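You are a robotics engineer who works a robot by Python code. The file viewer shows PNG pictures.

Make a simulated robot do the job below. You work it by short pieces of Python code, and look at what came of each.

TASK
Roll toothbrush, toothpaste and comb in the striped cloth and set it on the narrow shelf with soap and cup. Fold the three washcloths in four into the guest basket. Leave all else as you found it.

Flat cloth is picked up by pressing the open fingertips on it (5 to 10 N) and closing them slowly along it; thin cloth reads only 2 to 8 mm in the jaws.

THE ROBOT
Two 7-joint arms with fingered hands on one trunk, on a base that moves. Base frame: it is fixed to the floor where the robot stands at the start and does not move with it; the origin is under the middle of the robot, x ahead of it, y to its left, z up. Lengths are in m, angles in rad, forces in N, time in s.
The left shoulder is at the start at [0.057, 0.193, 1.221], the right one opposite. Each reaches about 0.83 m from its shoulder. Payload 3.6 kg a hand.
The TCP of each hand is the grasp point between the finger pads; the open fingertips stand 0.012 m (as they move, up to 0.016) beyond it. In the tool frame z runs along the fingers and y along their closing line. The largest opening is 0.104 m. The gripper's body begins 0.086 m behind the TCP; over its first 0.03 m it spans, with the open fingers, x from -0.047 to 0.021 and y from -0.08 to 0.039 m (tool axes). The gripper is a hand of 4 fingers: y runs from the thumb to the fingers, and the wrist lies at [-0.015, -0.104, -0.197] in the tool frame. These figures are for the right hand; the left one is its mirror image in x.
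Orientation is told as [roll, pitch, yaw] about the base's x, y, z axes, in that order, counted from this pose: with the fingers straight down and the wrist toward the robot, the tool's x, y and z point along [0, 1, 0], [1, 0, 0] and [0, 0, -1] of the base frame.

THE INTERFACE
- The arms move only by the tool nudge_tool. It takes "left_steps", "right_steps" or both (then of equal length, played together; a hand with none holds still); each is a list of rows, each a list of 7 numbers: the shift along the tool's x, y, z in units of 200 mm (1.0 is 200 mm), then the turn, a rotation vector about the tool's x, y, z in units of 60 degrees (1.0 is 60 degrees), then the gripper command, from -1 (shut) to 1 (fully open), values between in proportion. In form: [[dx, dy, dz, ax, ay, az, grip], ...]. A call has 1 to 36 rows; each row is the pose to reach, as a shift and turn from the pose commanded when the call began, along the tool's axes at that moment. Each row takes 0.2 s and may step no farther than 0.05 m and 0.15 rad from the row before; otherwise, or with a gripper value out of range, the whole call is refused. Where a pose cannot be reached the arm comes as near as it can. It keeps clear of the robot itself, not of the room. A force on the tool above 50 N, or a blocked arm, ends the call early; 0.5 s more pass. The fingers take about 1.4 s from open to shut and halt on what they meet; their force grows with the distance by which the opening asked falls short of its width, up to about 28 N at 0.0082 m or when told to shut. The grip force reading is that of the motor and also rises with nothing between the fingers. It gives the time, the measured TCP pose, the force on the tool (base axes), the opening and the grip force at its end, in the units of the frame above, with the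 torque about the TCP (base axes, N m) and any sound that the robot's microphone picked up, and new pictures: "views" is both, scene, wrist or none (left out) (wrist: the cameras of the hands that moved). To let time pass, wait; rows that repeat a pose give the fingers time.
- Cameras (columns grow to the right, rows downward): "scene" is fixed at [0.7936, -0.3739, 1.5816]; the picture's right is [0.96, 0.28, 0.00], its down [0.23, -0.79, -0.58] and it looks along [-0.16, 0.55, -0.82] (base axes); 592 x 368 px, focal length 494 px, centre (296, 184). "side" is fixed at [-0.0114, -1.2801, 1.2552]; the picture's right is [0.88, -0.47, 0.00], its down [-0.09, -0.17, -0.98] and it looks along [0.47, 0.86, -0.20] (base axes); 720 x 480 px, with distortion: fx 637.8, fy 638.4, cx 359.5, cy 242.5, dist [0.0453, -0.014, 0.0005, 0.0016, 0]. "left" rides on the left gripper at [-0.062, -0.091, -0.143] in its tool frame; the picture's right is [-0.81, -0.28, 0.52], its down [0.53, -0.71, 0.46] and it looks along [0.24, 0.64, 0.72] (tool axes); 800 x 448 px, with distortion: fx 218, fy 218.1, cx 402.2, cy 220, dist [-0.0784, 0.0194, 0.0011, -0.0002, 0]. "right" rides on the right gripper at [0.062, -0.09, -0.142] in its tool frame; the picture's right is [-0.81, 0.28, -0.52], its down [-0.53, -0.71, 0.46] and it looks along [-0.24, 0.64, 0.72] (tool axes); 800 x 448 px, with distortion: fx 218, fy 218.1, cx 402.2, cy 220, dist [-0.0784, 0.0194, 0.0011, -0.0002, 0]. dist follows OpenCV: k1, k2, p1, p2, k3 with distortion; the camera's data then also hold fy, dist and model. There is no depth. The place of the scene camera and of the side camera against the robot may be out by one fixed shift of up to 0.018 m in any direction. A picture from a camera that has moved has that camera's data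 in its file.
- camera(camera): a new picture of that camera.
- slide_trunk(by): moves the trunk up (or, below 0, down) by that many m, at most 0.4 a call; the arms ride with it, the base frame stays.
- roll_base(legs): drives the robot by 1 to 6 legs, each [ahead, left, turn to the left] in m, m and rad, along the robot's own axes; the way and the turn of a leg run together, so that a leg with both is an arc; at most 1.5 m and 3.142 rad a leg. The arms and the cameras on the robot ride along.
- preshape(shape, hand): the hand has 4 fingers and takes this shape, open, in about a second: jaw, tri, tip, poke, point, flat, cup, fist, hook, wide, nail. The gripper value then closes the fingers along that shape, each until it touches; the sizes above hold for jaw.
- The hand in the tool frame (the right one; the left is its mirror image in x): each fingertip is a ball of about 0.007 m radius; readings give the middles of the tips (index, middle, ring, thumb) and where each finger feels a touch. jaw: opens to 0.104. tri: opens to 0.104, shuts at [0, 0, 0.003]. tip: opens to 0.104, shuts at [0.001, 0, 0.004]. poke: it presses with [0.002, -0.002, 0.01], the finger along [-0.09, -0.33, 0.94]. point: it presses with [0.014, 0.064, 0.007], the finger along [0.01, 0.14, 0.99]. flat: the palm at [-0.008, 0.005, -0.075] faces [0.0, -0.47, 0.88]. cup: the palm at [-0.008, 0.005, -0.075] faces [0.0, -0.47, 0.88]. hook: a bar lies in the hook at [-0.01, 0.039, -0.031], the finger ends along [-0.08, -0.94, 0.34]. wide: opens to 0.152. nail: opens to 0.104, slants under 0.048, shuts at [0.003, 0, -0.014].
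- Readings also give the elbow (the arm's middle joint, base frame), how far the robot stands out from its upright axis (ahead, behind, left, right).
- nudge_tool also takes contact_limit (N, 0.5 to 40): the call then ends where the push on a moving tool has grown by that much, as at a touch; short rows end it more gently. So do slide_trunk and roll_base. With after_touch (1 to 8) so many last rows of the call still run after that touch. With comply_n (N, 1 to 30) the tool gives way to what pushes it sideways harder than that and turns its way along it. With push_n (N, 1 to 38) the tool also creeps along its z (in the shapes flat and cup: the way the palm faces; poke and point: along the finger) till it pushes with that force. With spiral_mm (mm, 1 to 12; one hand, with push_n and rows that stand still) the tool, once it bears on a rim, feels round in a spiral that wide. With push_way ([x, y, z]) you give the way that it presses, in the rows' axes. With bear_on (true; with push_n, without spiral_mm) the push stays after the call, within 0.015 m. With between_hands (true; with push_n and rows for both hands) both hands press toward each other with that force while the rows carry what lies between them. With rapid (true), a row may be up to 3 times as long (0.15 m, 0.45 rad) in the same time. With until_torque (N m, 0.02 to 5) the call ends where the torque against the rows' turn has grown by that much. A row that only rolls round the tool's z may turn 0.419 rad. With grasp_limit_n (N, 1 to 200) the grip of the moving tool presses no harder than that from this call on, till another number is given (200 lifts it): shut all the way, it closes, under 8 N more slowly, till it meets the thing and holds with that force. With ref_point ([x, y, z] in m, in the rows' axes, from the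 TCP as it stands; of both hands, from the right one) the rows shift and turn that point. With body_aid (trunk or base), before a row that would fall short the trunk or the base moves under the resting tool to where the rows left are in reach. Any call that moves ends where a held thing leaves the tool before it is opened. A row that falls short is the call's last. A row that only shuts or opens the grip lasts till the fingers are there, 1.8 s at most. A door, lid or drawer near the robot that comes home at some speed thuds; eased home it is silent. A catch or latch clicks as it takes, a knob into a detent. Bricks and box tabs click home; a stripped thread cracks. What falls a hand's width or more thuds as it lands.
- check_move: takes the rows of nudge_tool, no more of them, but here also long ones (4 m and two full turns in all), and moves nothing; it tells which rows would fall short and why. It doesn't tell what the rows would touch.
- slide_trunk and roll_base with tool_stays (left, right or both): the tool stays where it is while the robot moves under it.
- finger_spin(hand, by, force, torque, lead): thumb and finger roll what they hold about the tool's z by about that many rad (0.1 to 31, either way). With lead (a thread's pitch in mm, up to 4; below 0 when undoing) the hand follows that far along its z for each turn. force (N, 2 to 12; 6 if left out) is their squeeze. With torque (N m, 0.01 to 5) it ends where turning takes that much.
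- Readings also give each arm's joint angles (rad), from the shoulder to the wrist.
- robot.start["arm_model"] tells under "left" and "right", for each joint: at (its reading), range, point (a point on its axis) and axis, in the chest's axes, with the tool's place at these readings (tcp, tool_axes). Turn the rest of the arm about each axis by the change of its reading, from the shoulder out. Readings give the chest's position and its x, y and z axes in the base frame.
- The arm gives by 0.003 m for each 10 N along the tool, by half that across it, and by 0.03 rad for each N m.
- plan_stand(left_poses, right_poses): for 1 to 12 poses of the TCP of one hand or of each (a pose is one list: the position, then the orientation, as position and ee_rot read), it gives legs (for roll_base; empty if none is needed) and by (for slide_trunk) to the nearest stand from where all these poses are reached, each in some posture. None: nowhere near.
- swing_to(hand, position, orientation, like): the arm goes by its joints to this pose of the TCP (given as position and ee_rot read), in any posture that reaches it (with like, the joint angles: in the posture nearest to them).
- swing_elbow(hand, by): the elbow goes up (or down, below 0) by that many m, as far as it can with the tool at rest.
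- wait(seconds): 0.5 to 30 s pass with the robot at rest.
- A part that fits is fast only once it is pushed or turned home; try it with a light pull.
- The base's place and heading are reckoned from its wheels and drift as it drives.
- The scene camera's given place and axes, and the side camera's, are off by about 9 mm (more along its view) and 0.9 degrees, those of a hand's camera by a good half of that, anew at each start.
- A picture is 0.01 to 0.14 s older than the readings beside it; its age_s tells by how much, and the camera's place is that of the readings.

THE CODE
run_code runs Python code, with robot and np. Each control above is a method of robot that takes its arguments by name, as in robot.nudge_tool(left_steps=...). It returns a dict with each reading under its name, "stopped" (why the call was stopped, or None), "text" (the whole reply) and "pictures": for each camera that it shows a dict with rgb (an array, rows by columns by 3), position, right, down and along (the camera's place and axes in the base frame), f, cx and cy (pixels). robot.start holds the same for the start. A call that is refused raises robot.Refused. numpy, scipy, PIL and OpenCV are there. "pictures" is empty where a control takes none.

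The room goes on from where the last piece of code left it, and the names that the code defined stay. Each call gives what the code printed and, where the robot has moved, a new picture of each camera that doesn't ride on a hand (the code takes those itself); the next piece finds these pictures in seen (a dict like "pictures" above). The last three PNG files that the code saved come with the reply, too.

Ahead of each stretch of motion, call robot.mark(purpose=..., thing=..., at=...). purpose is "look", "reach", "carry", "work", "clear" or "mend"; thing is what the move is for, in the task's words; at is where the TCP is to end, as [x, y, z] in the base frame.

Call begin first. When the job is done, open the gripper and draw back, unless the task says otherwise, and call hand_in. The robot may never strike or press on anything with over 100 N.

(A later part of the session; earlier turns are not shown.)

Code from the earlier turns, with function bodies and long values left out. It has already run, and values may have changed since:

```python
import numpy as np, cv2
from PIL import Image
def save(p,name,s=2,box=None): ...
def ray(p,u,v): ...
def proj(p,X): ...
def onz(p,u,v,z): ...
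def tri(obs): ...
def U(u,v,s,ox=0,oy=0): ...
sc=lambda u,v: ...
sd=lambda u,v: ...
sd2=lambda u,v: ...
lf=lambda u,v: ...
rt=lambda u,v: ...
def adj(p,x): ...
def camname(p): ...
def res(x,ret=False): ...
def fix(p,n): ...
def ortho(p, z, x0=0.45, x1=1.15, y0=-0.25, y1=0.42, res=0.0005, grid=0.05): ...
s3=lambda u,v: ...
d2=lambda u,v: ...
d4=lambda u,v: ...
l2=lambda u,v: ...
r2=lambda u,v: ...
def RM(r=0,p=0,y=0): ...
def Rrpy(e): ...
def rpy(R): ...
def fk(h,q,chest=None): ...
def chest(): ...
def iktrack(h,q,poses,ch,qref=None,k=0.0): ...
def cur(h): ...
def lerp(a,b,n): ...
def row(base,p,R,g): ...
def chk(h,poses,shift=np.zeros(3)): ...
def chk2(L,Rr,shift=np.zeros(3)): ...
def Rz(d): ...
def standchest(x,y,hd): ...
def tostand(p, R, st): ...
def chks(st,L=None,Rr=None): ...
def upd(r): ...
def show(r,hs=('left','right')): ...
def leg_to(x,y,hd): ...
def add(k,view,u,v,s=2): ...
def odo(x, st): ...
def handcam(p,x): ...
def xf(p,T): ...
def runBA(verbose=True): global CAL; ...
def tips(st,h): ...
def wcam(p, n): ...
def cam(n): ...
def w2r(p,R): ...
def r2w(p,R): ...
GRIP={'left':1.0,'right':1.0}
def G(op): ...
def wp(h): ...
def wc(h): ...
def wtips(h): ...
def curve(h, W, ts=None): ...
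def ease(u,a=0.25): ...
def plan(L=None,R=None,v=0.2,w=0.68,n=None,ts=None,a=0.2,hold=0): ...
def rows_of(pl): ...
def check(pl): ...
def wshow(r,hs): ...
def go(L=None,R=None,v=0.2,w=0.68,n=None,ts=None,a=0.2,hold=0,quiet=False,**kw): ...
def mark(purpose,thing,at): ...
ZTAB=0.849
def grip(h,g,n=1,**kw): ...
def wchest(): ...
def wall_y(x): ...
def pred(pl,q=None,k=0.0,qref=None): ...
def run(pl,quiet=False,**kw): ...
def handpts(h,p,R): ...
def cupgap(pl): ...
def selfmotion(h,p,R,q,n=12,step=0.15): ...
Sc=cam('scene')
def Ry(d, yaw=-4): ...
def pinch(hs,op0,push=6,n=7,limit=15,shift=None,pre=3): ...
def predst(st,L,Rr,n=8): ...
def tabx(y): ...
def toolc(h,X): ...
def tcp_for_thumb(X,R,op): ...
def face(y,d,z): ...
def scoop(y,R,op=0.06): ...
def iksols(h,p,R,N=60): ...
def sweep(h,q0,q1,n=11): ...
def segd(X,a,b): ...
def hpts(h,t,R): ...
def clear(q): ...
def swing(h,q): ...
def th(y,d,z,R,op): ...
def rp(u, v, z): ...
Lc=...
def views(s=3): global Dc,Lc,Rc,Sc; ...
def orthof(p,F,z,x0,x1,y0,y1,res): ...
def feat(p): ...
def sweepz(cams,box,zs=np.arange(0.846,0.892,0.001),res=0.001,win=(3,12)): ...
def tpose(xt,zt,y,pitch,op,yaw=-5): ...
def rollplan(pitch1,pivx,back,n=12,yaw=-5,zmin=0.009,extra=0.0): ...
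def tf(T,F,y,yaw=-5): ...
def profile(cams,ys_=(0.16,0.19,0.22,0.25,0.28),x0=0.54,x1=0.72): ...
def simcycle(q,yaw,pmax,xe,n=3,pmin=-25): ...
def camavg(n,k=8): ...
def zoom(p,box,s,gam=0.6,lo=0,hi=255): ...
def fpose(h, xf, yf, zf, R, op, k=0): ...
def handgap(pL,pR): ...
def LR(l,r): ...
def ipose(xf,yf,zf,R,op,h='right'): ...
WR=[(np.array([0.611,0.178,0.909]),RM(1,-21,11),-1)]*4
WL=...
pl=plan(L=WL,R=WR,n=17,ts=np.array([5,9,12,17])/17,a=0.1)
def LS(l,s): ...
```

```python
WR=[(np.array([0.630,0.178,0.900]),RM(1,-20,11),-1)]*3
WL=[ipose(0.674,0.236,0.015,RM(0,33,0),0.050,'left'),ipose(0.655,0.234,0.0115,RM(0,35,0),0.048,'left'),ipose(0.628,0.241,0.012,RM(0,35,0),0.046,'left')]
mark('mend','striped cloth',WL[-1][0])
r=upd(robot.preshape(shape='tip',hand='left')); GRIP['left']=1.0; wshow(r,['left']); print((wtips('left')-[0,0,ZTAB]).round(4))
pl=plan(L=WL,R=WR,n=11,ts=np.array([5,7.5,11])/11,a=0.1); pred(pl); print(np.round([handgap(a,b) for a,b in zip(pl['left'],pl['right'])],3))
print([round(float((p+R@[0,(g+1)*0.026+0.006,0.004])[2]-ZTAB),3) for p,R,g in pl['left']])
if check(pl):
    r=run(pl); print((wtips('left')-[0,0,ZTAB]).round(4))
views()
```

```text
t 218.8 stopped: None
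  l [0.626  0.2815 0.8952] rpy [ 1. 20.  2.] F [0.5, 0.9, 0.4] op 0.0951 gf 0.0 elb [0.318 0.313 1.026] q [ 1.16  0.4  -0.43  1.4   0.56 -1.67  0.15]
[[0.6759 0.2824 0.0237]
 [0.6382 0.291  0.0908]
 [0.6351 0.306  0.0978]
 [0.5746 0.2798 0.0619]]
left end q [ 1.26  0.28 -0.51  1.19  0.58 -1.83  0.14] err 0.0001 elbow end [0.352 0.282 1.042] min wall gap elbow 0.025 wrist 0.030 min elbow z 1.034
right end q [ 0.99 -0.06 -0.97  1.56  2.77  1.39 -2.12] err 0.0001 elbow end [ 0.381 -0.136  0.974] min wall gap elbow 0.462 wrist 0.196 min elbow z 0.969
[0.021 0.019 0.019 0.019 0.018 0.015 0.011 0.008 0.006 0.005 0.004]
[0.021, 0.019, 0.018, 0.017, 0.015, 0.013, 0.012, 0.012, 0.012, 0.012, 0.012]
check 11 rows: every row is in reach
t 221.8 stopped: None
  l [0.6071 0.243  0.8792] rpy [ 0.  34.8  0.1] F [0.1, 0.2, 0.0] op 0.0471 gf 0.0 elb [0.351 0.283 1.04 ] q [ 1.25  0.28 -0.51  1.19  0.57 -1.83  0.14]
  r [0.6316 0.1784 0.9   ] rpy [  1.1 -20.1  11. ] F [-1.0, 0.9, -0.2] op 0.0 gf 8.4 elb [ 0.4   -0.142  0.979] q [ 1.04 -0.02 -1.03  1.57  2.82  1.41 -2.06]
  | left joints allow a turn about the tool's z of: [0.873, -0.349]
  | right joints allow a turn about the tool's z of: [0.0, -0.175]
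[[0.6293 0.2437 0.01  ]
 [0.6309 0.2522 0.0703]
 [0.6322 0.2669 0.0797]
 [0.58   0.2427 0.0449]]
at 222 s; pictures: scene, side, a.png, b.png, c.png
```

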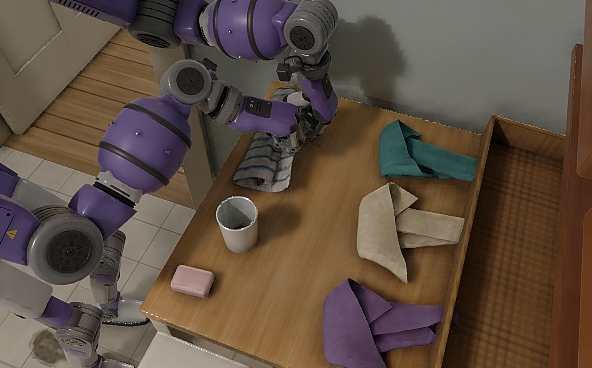

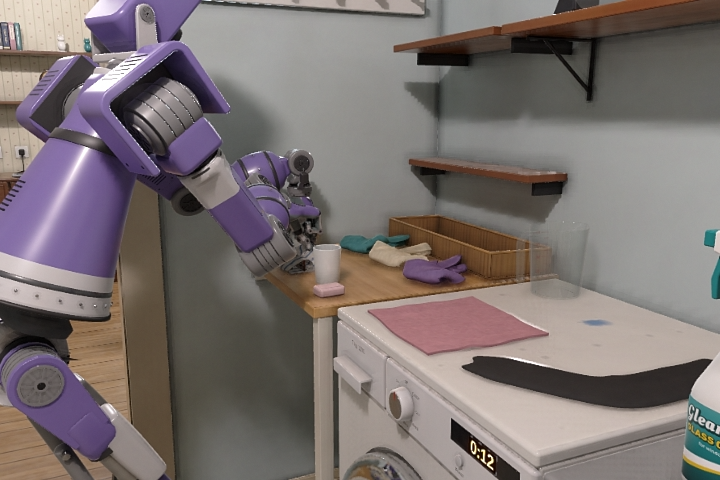

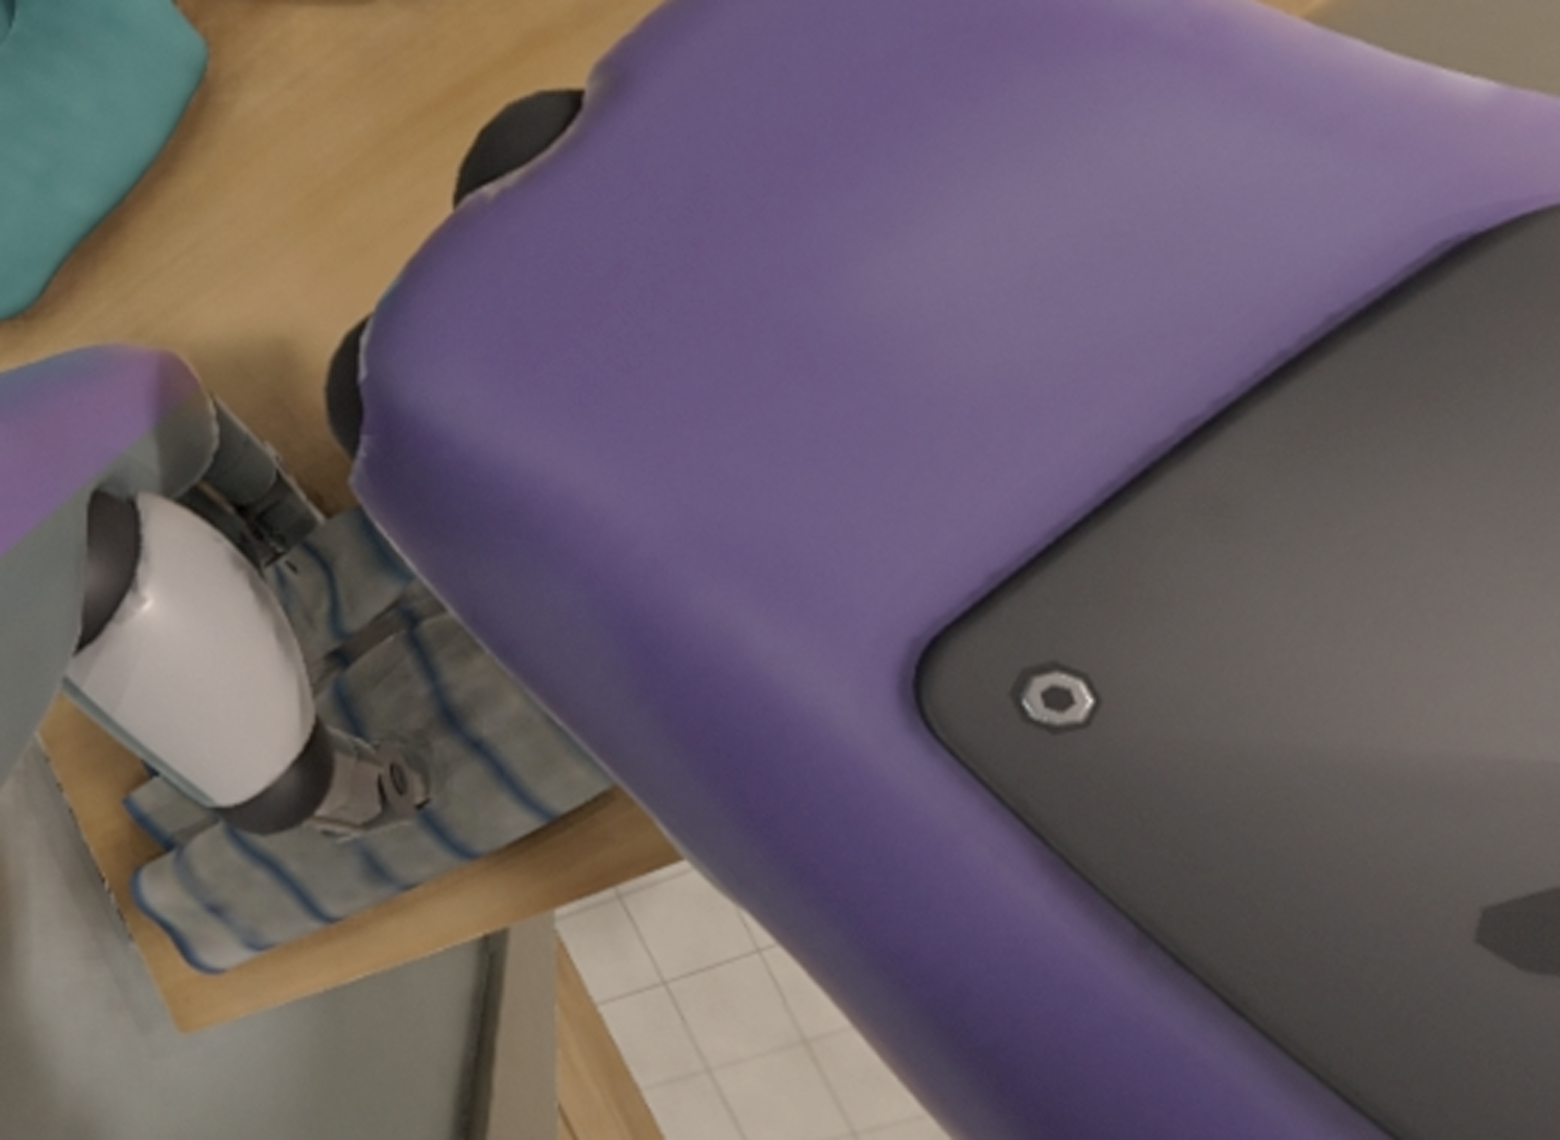

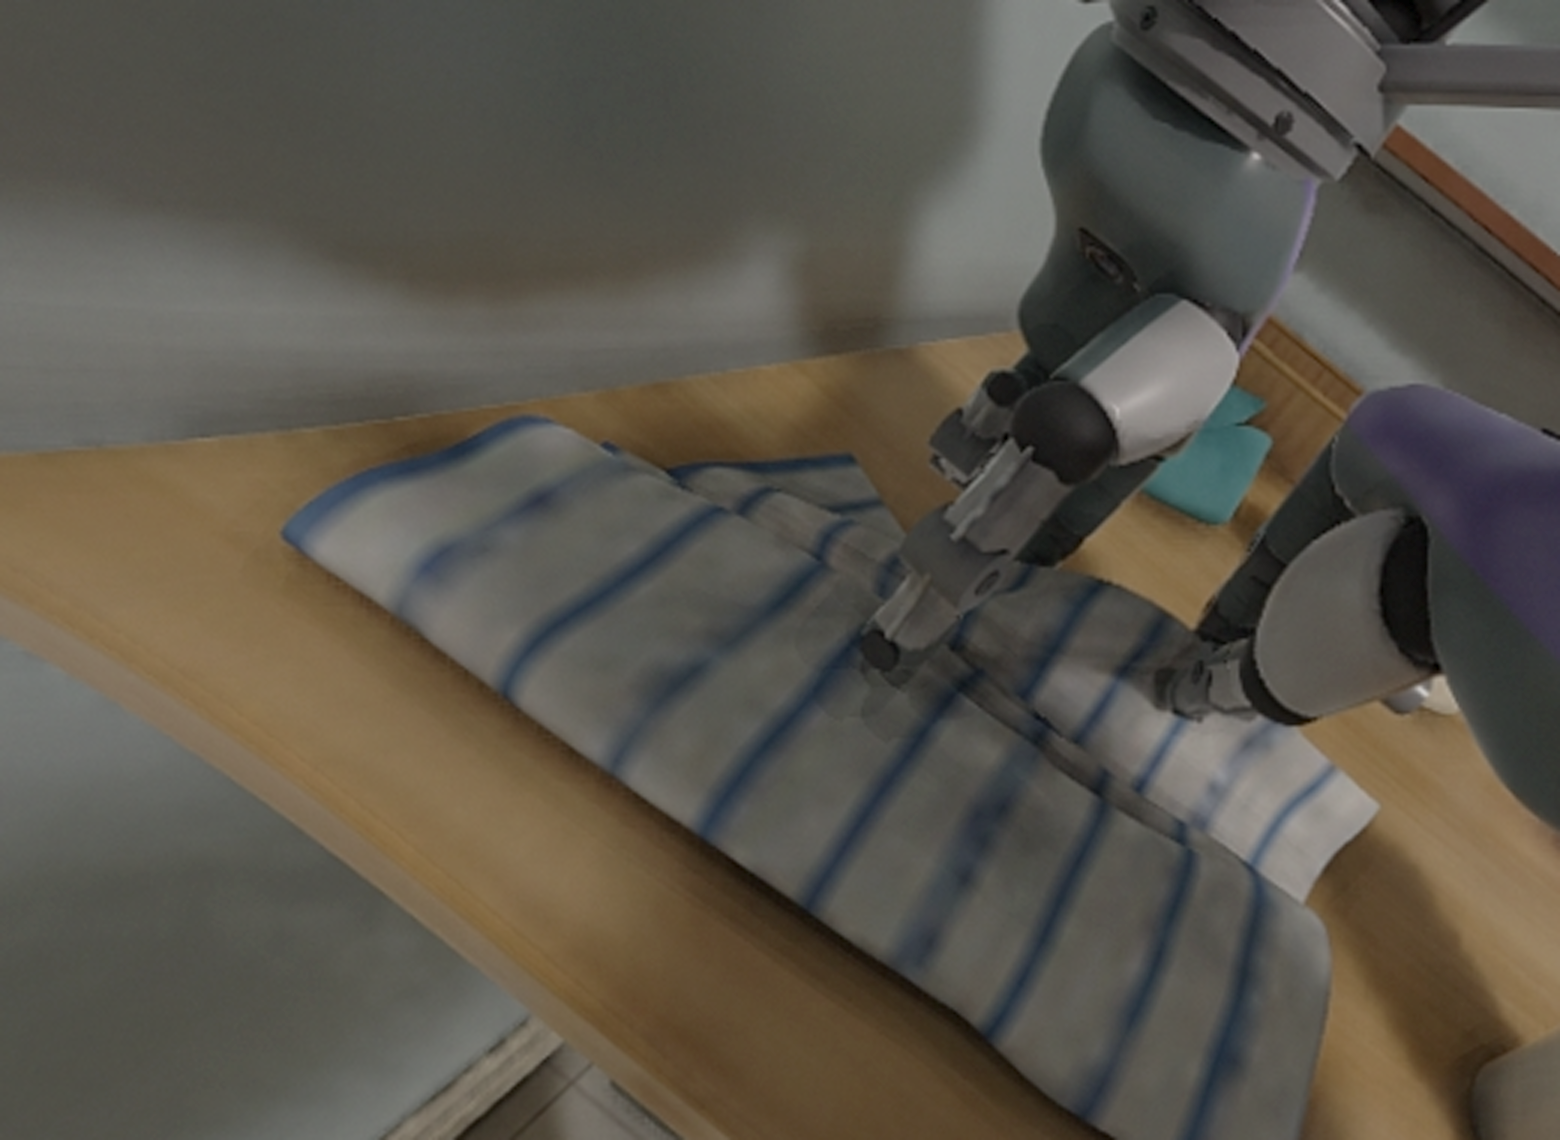

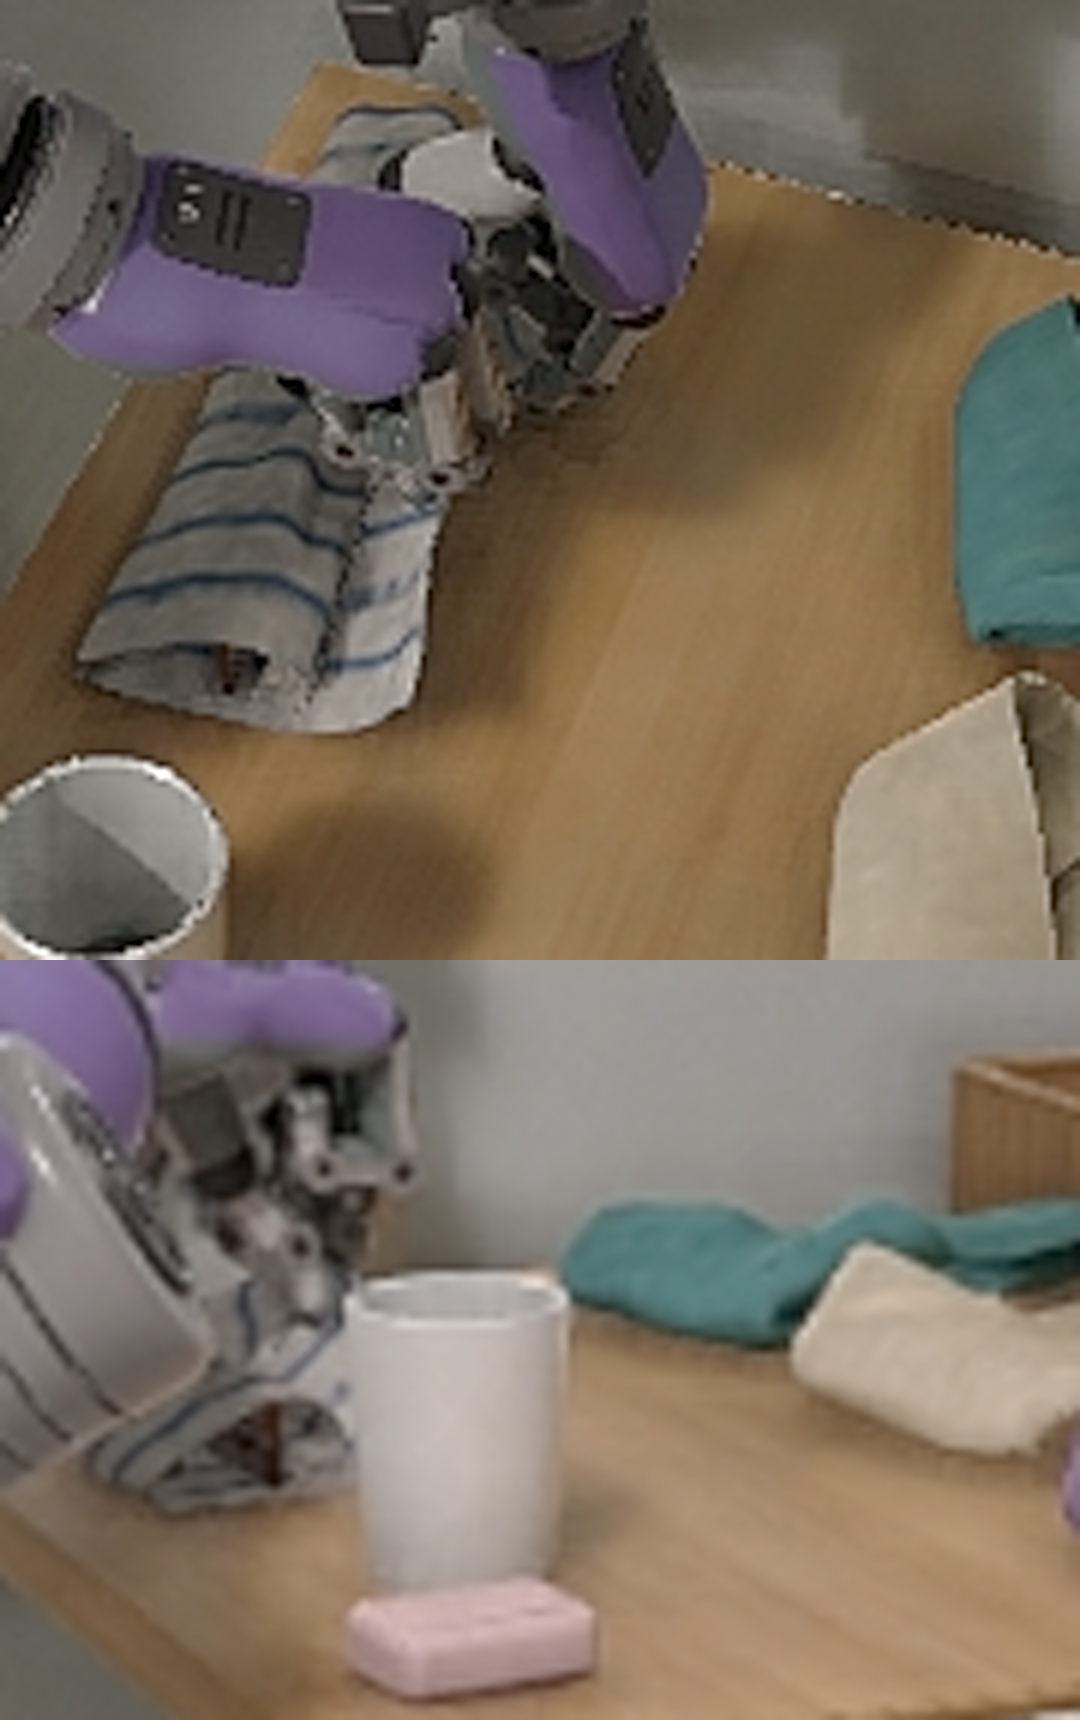

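```python
WL=[ipose(0.628,0.260,0.015,RM(0,34,0),0.044,'left'),ipose(0.627,0.273,0.026,RM(0,32,1),0.034,'left'),ipose(0.626,0.276,0.036,RM(1,27,2),0.0,'left')]
pl=plan(L=WL,n=10,ts=np.array([3,6,10])/10,a=0.1); pred(pl); print(np.round([handgap(a,wc('right')) for a in pl['left']],3))
pl['left']+=[pl['left'][-1]]
if check(pl):
    mark('reach','striped cloth',WL[-1][0]); r=run(pl,grasp_limit_n=8.5); print((wtips('left')-[0,0,ZTAB]).round(4))
views()
```

```text
left end q [ 1.23  0.35 -0.46  1.26  0.56 -1.74  0.12] err 0.0001 elbow end [0.339 0.302 1.04 ] min wall gap elbow 0.027 wrist 0.024 min elbow z 1.040
[0.004 0.008 0.012 0.017 0.023 0.026 0.027 0.027 0.026 0.025]
check 11 rows: every row is in reach
t 228.4 stopped: None
  l [0.6214 0.2747 0.8937] rpy [ 0.8 26.8  2. ] F [0.1, 0.3, 0.4] op 0.0075 gf 0.2 elb [0.342 0.302 1.039] q [ 1.23  0.35 -0.46  1.27  0.56 -1.75  0.12]
  | left joints allow a turn about the tool's z of: [1.047, -0.698]
[[0.6282 0.2744 0.0363]
 [0.6391 0.2838 0.0878]
 [0.6385 0.2999 0.0975]
 [0.6105 0.2743 0.0464]]
at 229 s; pictures: scene, side, a.png, b.png, c.png
```

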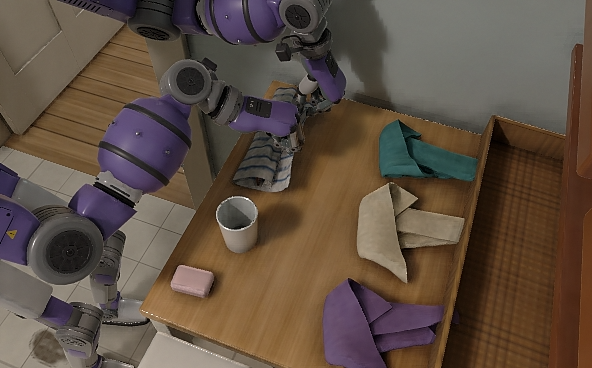

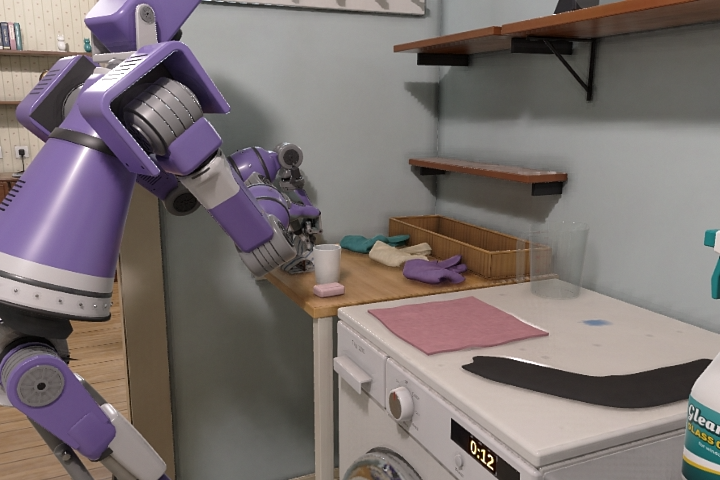

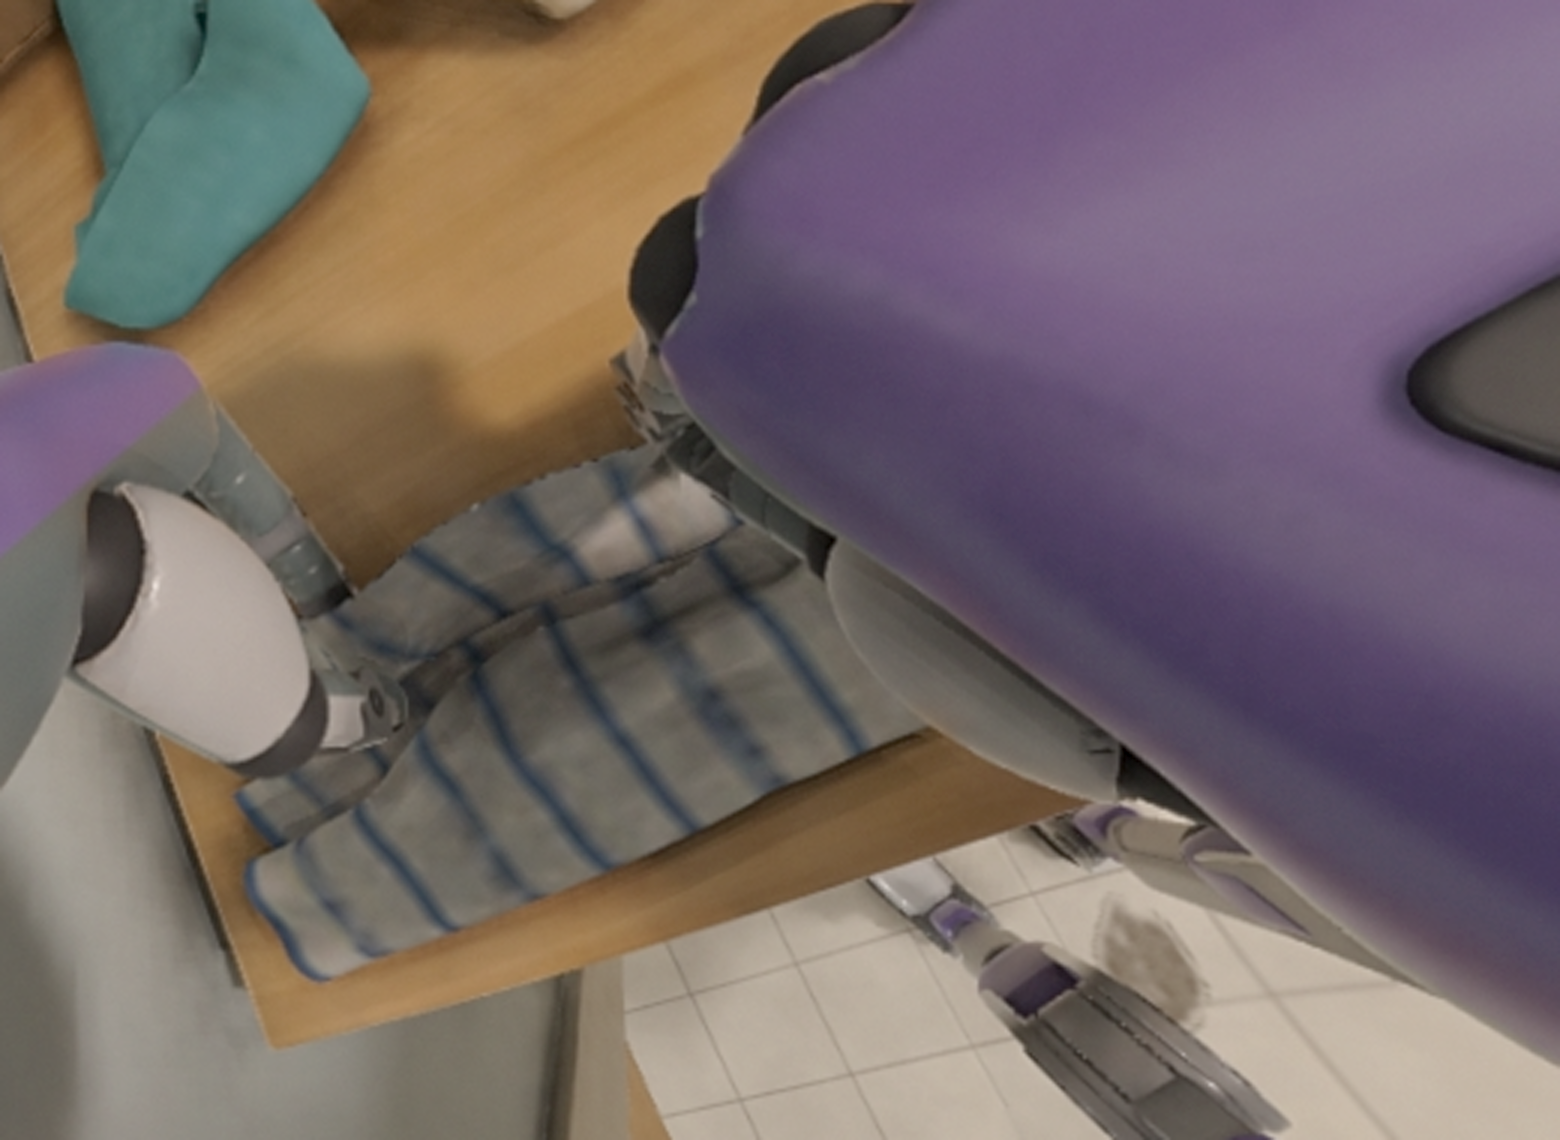

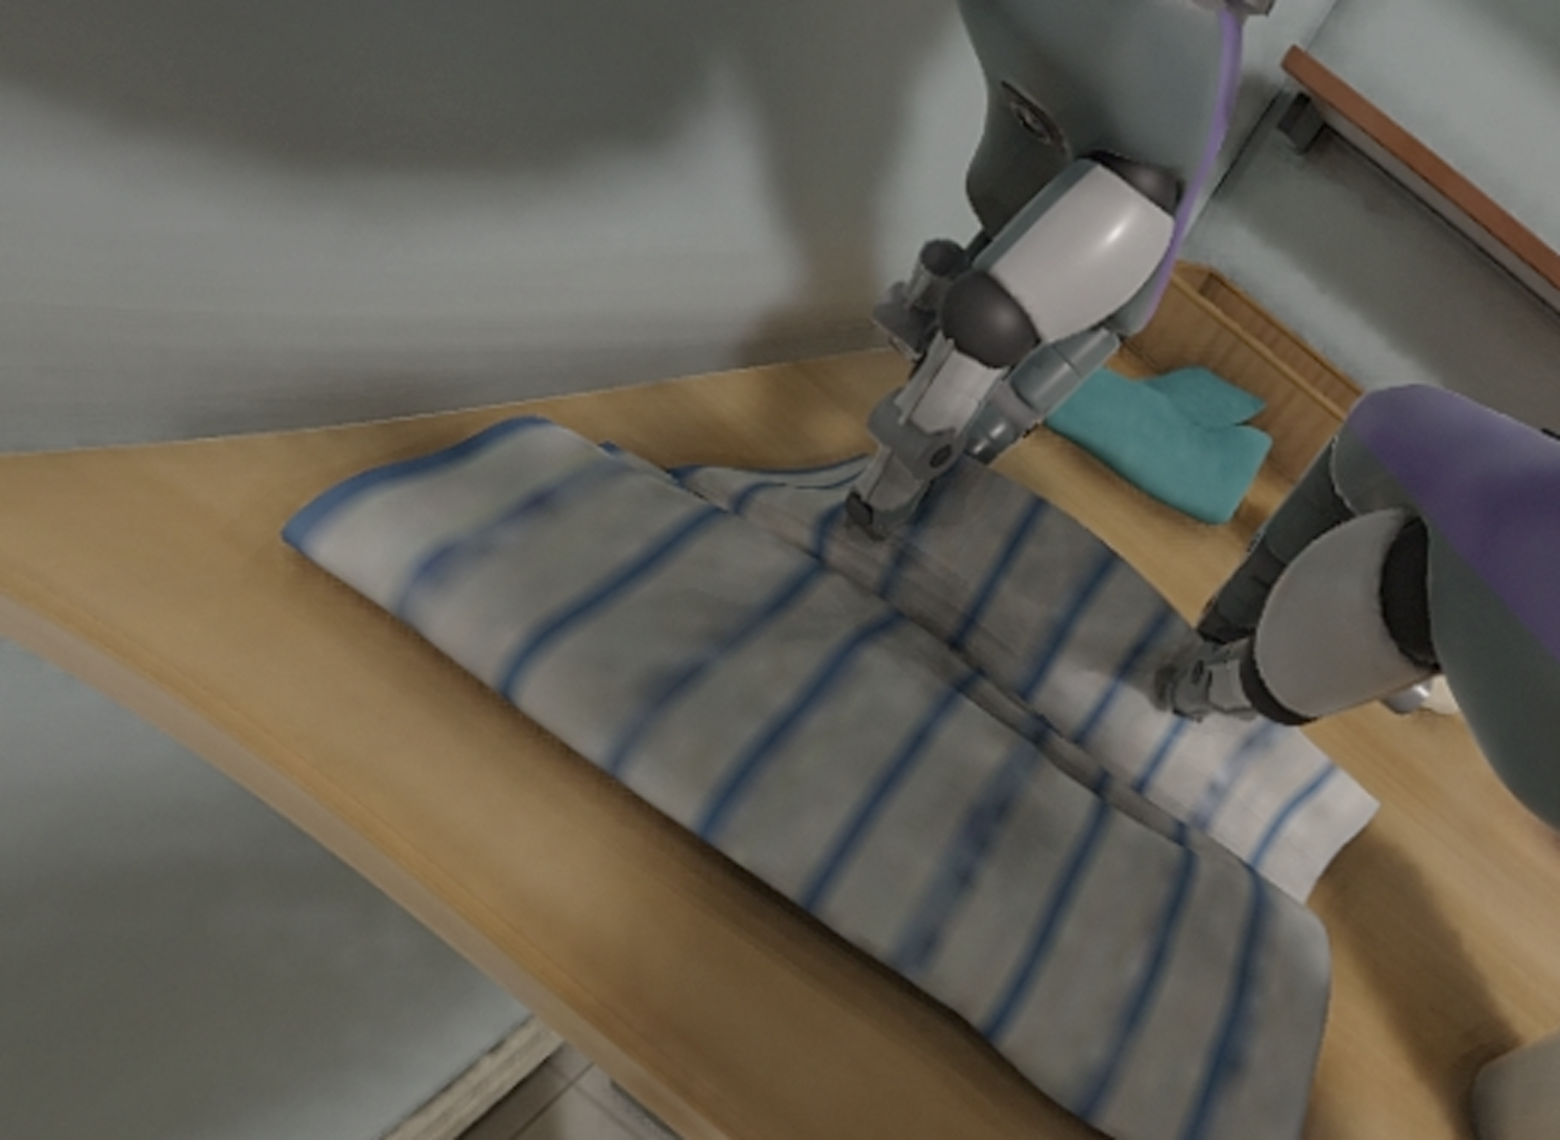

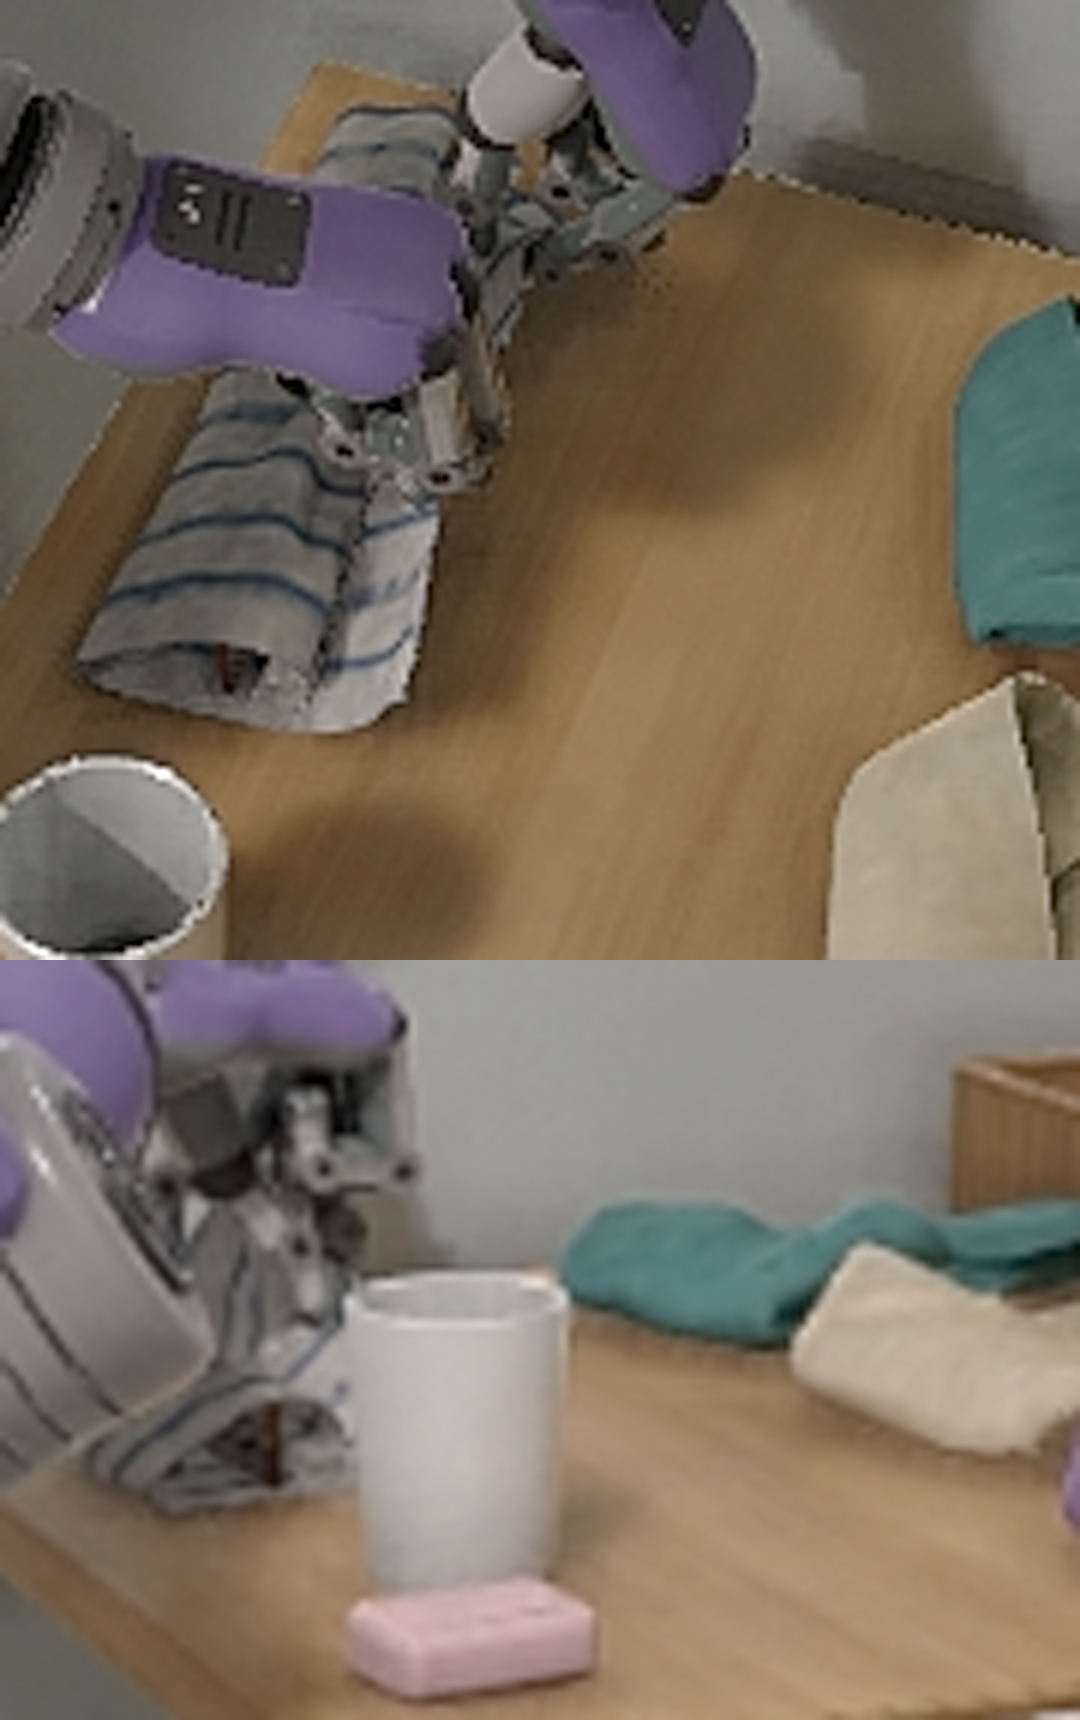

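```python
def wz(x,y,zmm): return np.array([x,y,ZTAB+zmm/1000])
WR=[(wz(0.624,0.178,56),RM(1,-21,11),-1),(wz(0.603,0.179,61),RM(1,-25,11),-1),(wz(0.572,0.181,53),RM(1,-31,11),-1),(wz(0.543,0.183,33),RM(1,-37,11),-1)]
WL=[(wz(0.619,0.276,50),RM(1,24,2),-1),(wz(0.606,0.278,56),RM(1,15,2),-1),(wz(0.582,0.280,51),RM(1,5,2),-1),(wz(0.556,0.282,35),RM(1,-4,2),-1)]
pl=plan(L=WL,R=WR,n=12,ts=np.array([2.5,5,8.5,12])/12,a=0.15); pred(pl); print(np.round([handgap(a,b) for a,b in zip(pl['left'],pl['right'])],3))
if check(pl):
    mark('work','striped cloth',WL[-1][0]); r=run(pl)
views()
```

```text
left end q [ 0.61  0.58 -0.22  2.03  0.48 -1.33  0.26] err 0.0001 elbow end [0.173 0.339 0.969] min wall gap elbow -0.001 wrist 0.028 min elbow z 0.969
right end q [ 0.86  0.01 -1.32  1.68  2.34  1.46 -1.8 ] err 0.0001 elbow end [ 0.345 -0.161  0.945] min wall gap elbow 0.467 wrist 0.196 min elbow z 0.945
[0.026 0.026 0.027 0.027 0.026 0.025 0.025 0.025 0.025 0.025 0.026 0.026]
check 12 rows: every row is in reach
t 235.0 stopped: None
  l [0.5564 0.2842 0.8831] rpy [ 1.  -3.7  1.9] F [-0.5, -0.7, 1.4] op 0.0 gf 8.9 elb [0.174 0.34  0.969] q [ 0.61  0.6  -0.23  2.02  0.49 -1.33  0.27]
  r [0.5428 0.1832 0.8839] rpy [  1.7 -36.9  10.9] F [0.2, 0.2, 0.1] op 0.0 gf 8.7 elb [ 0.345 -0.162  0.943] q [ 0.86  0.02 -1.32  1.69  2.34  1.46 -1.8 ]
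  | left joints allow a turn about the tool's z of: [3.491, -0.524]
  | right joints allow a turn about the tool's z of: [0.524, -0.873]
at 236 s; pictures: scene, side, a.png, b.png, c.png
```

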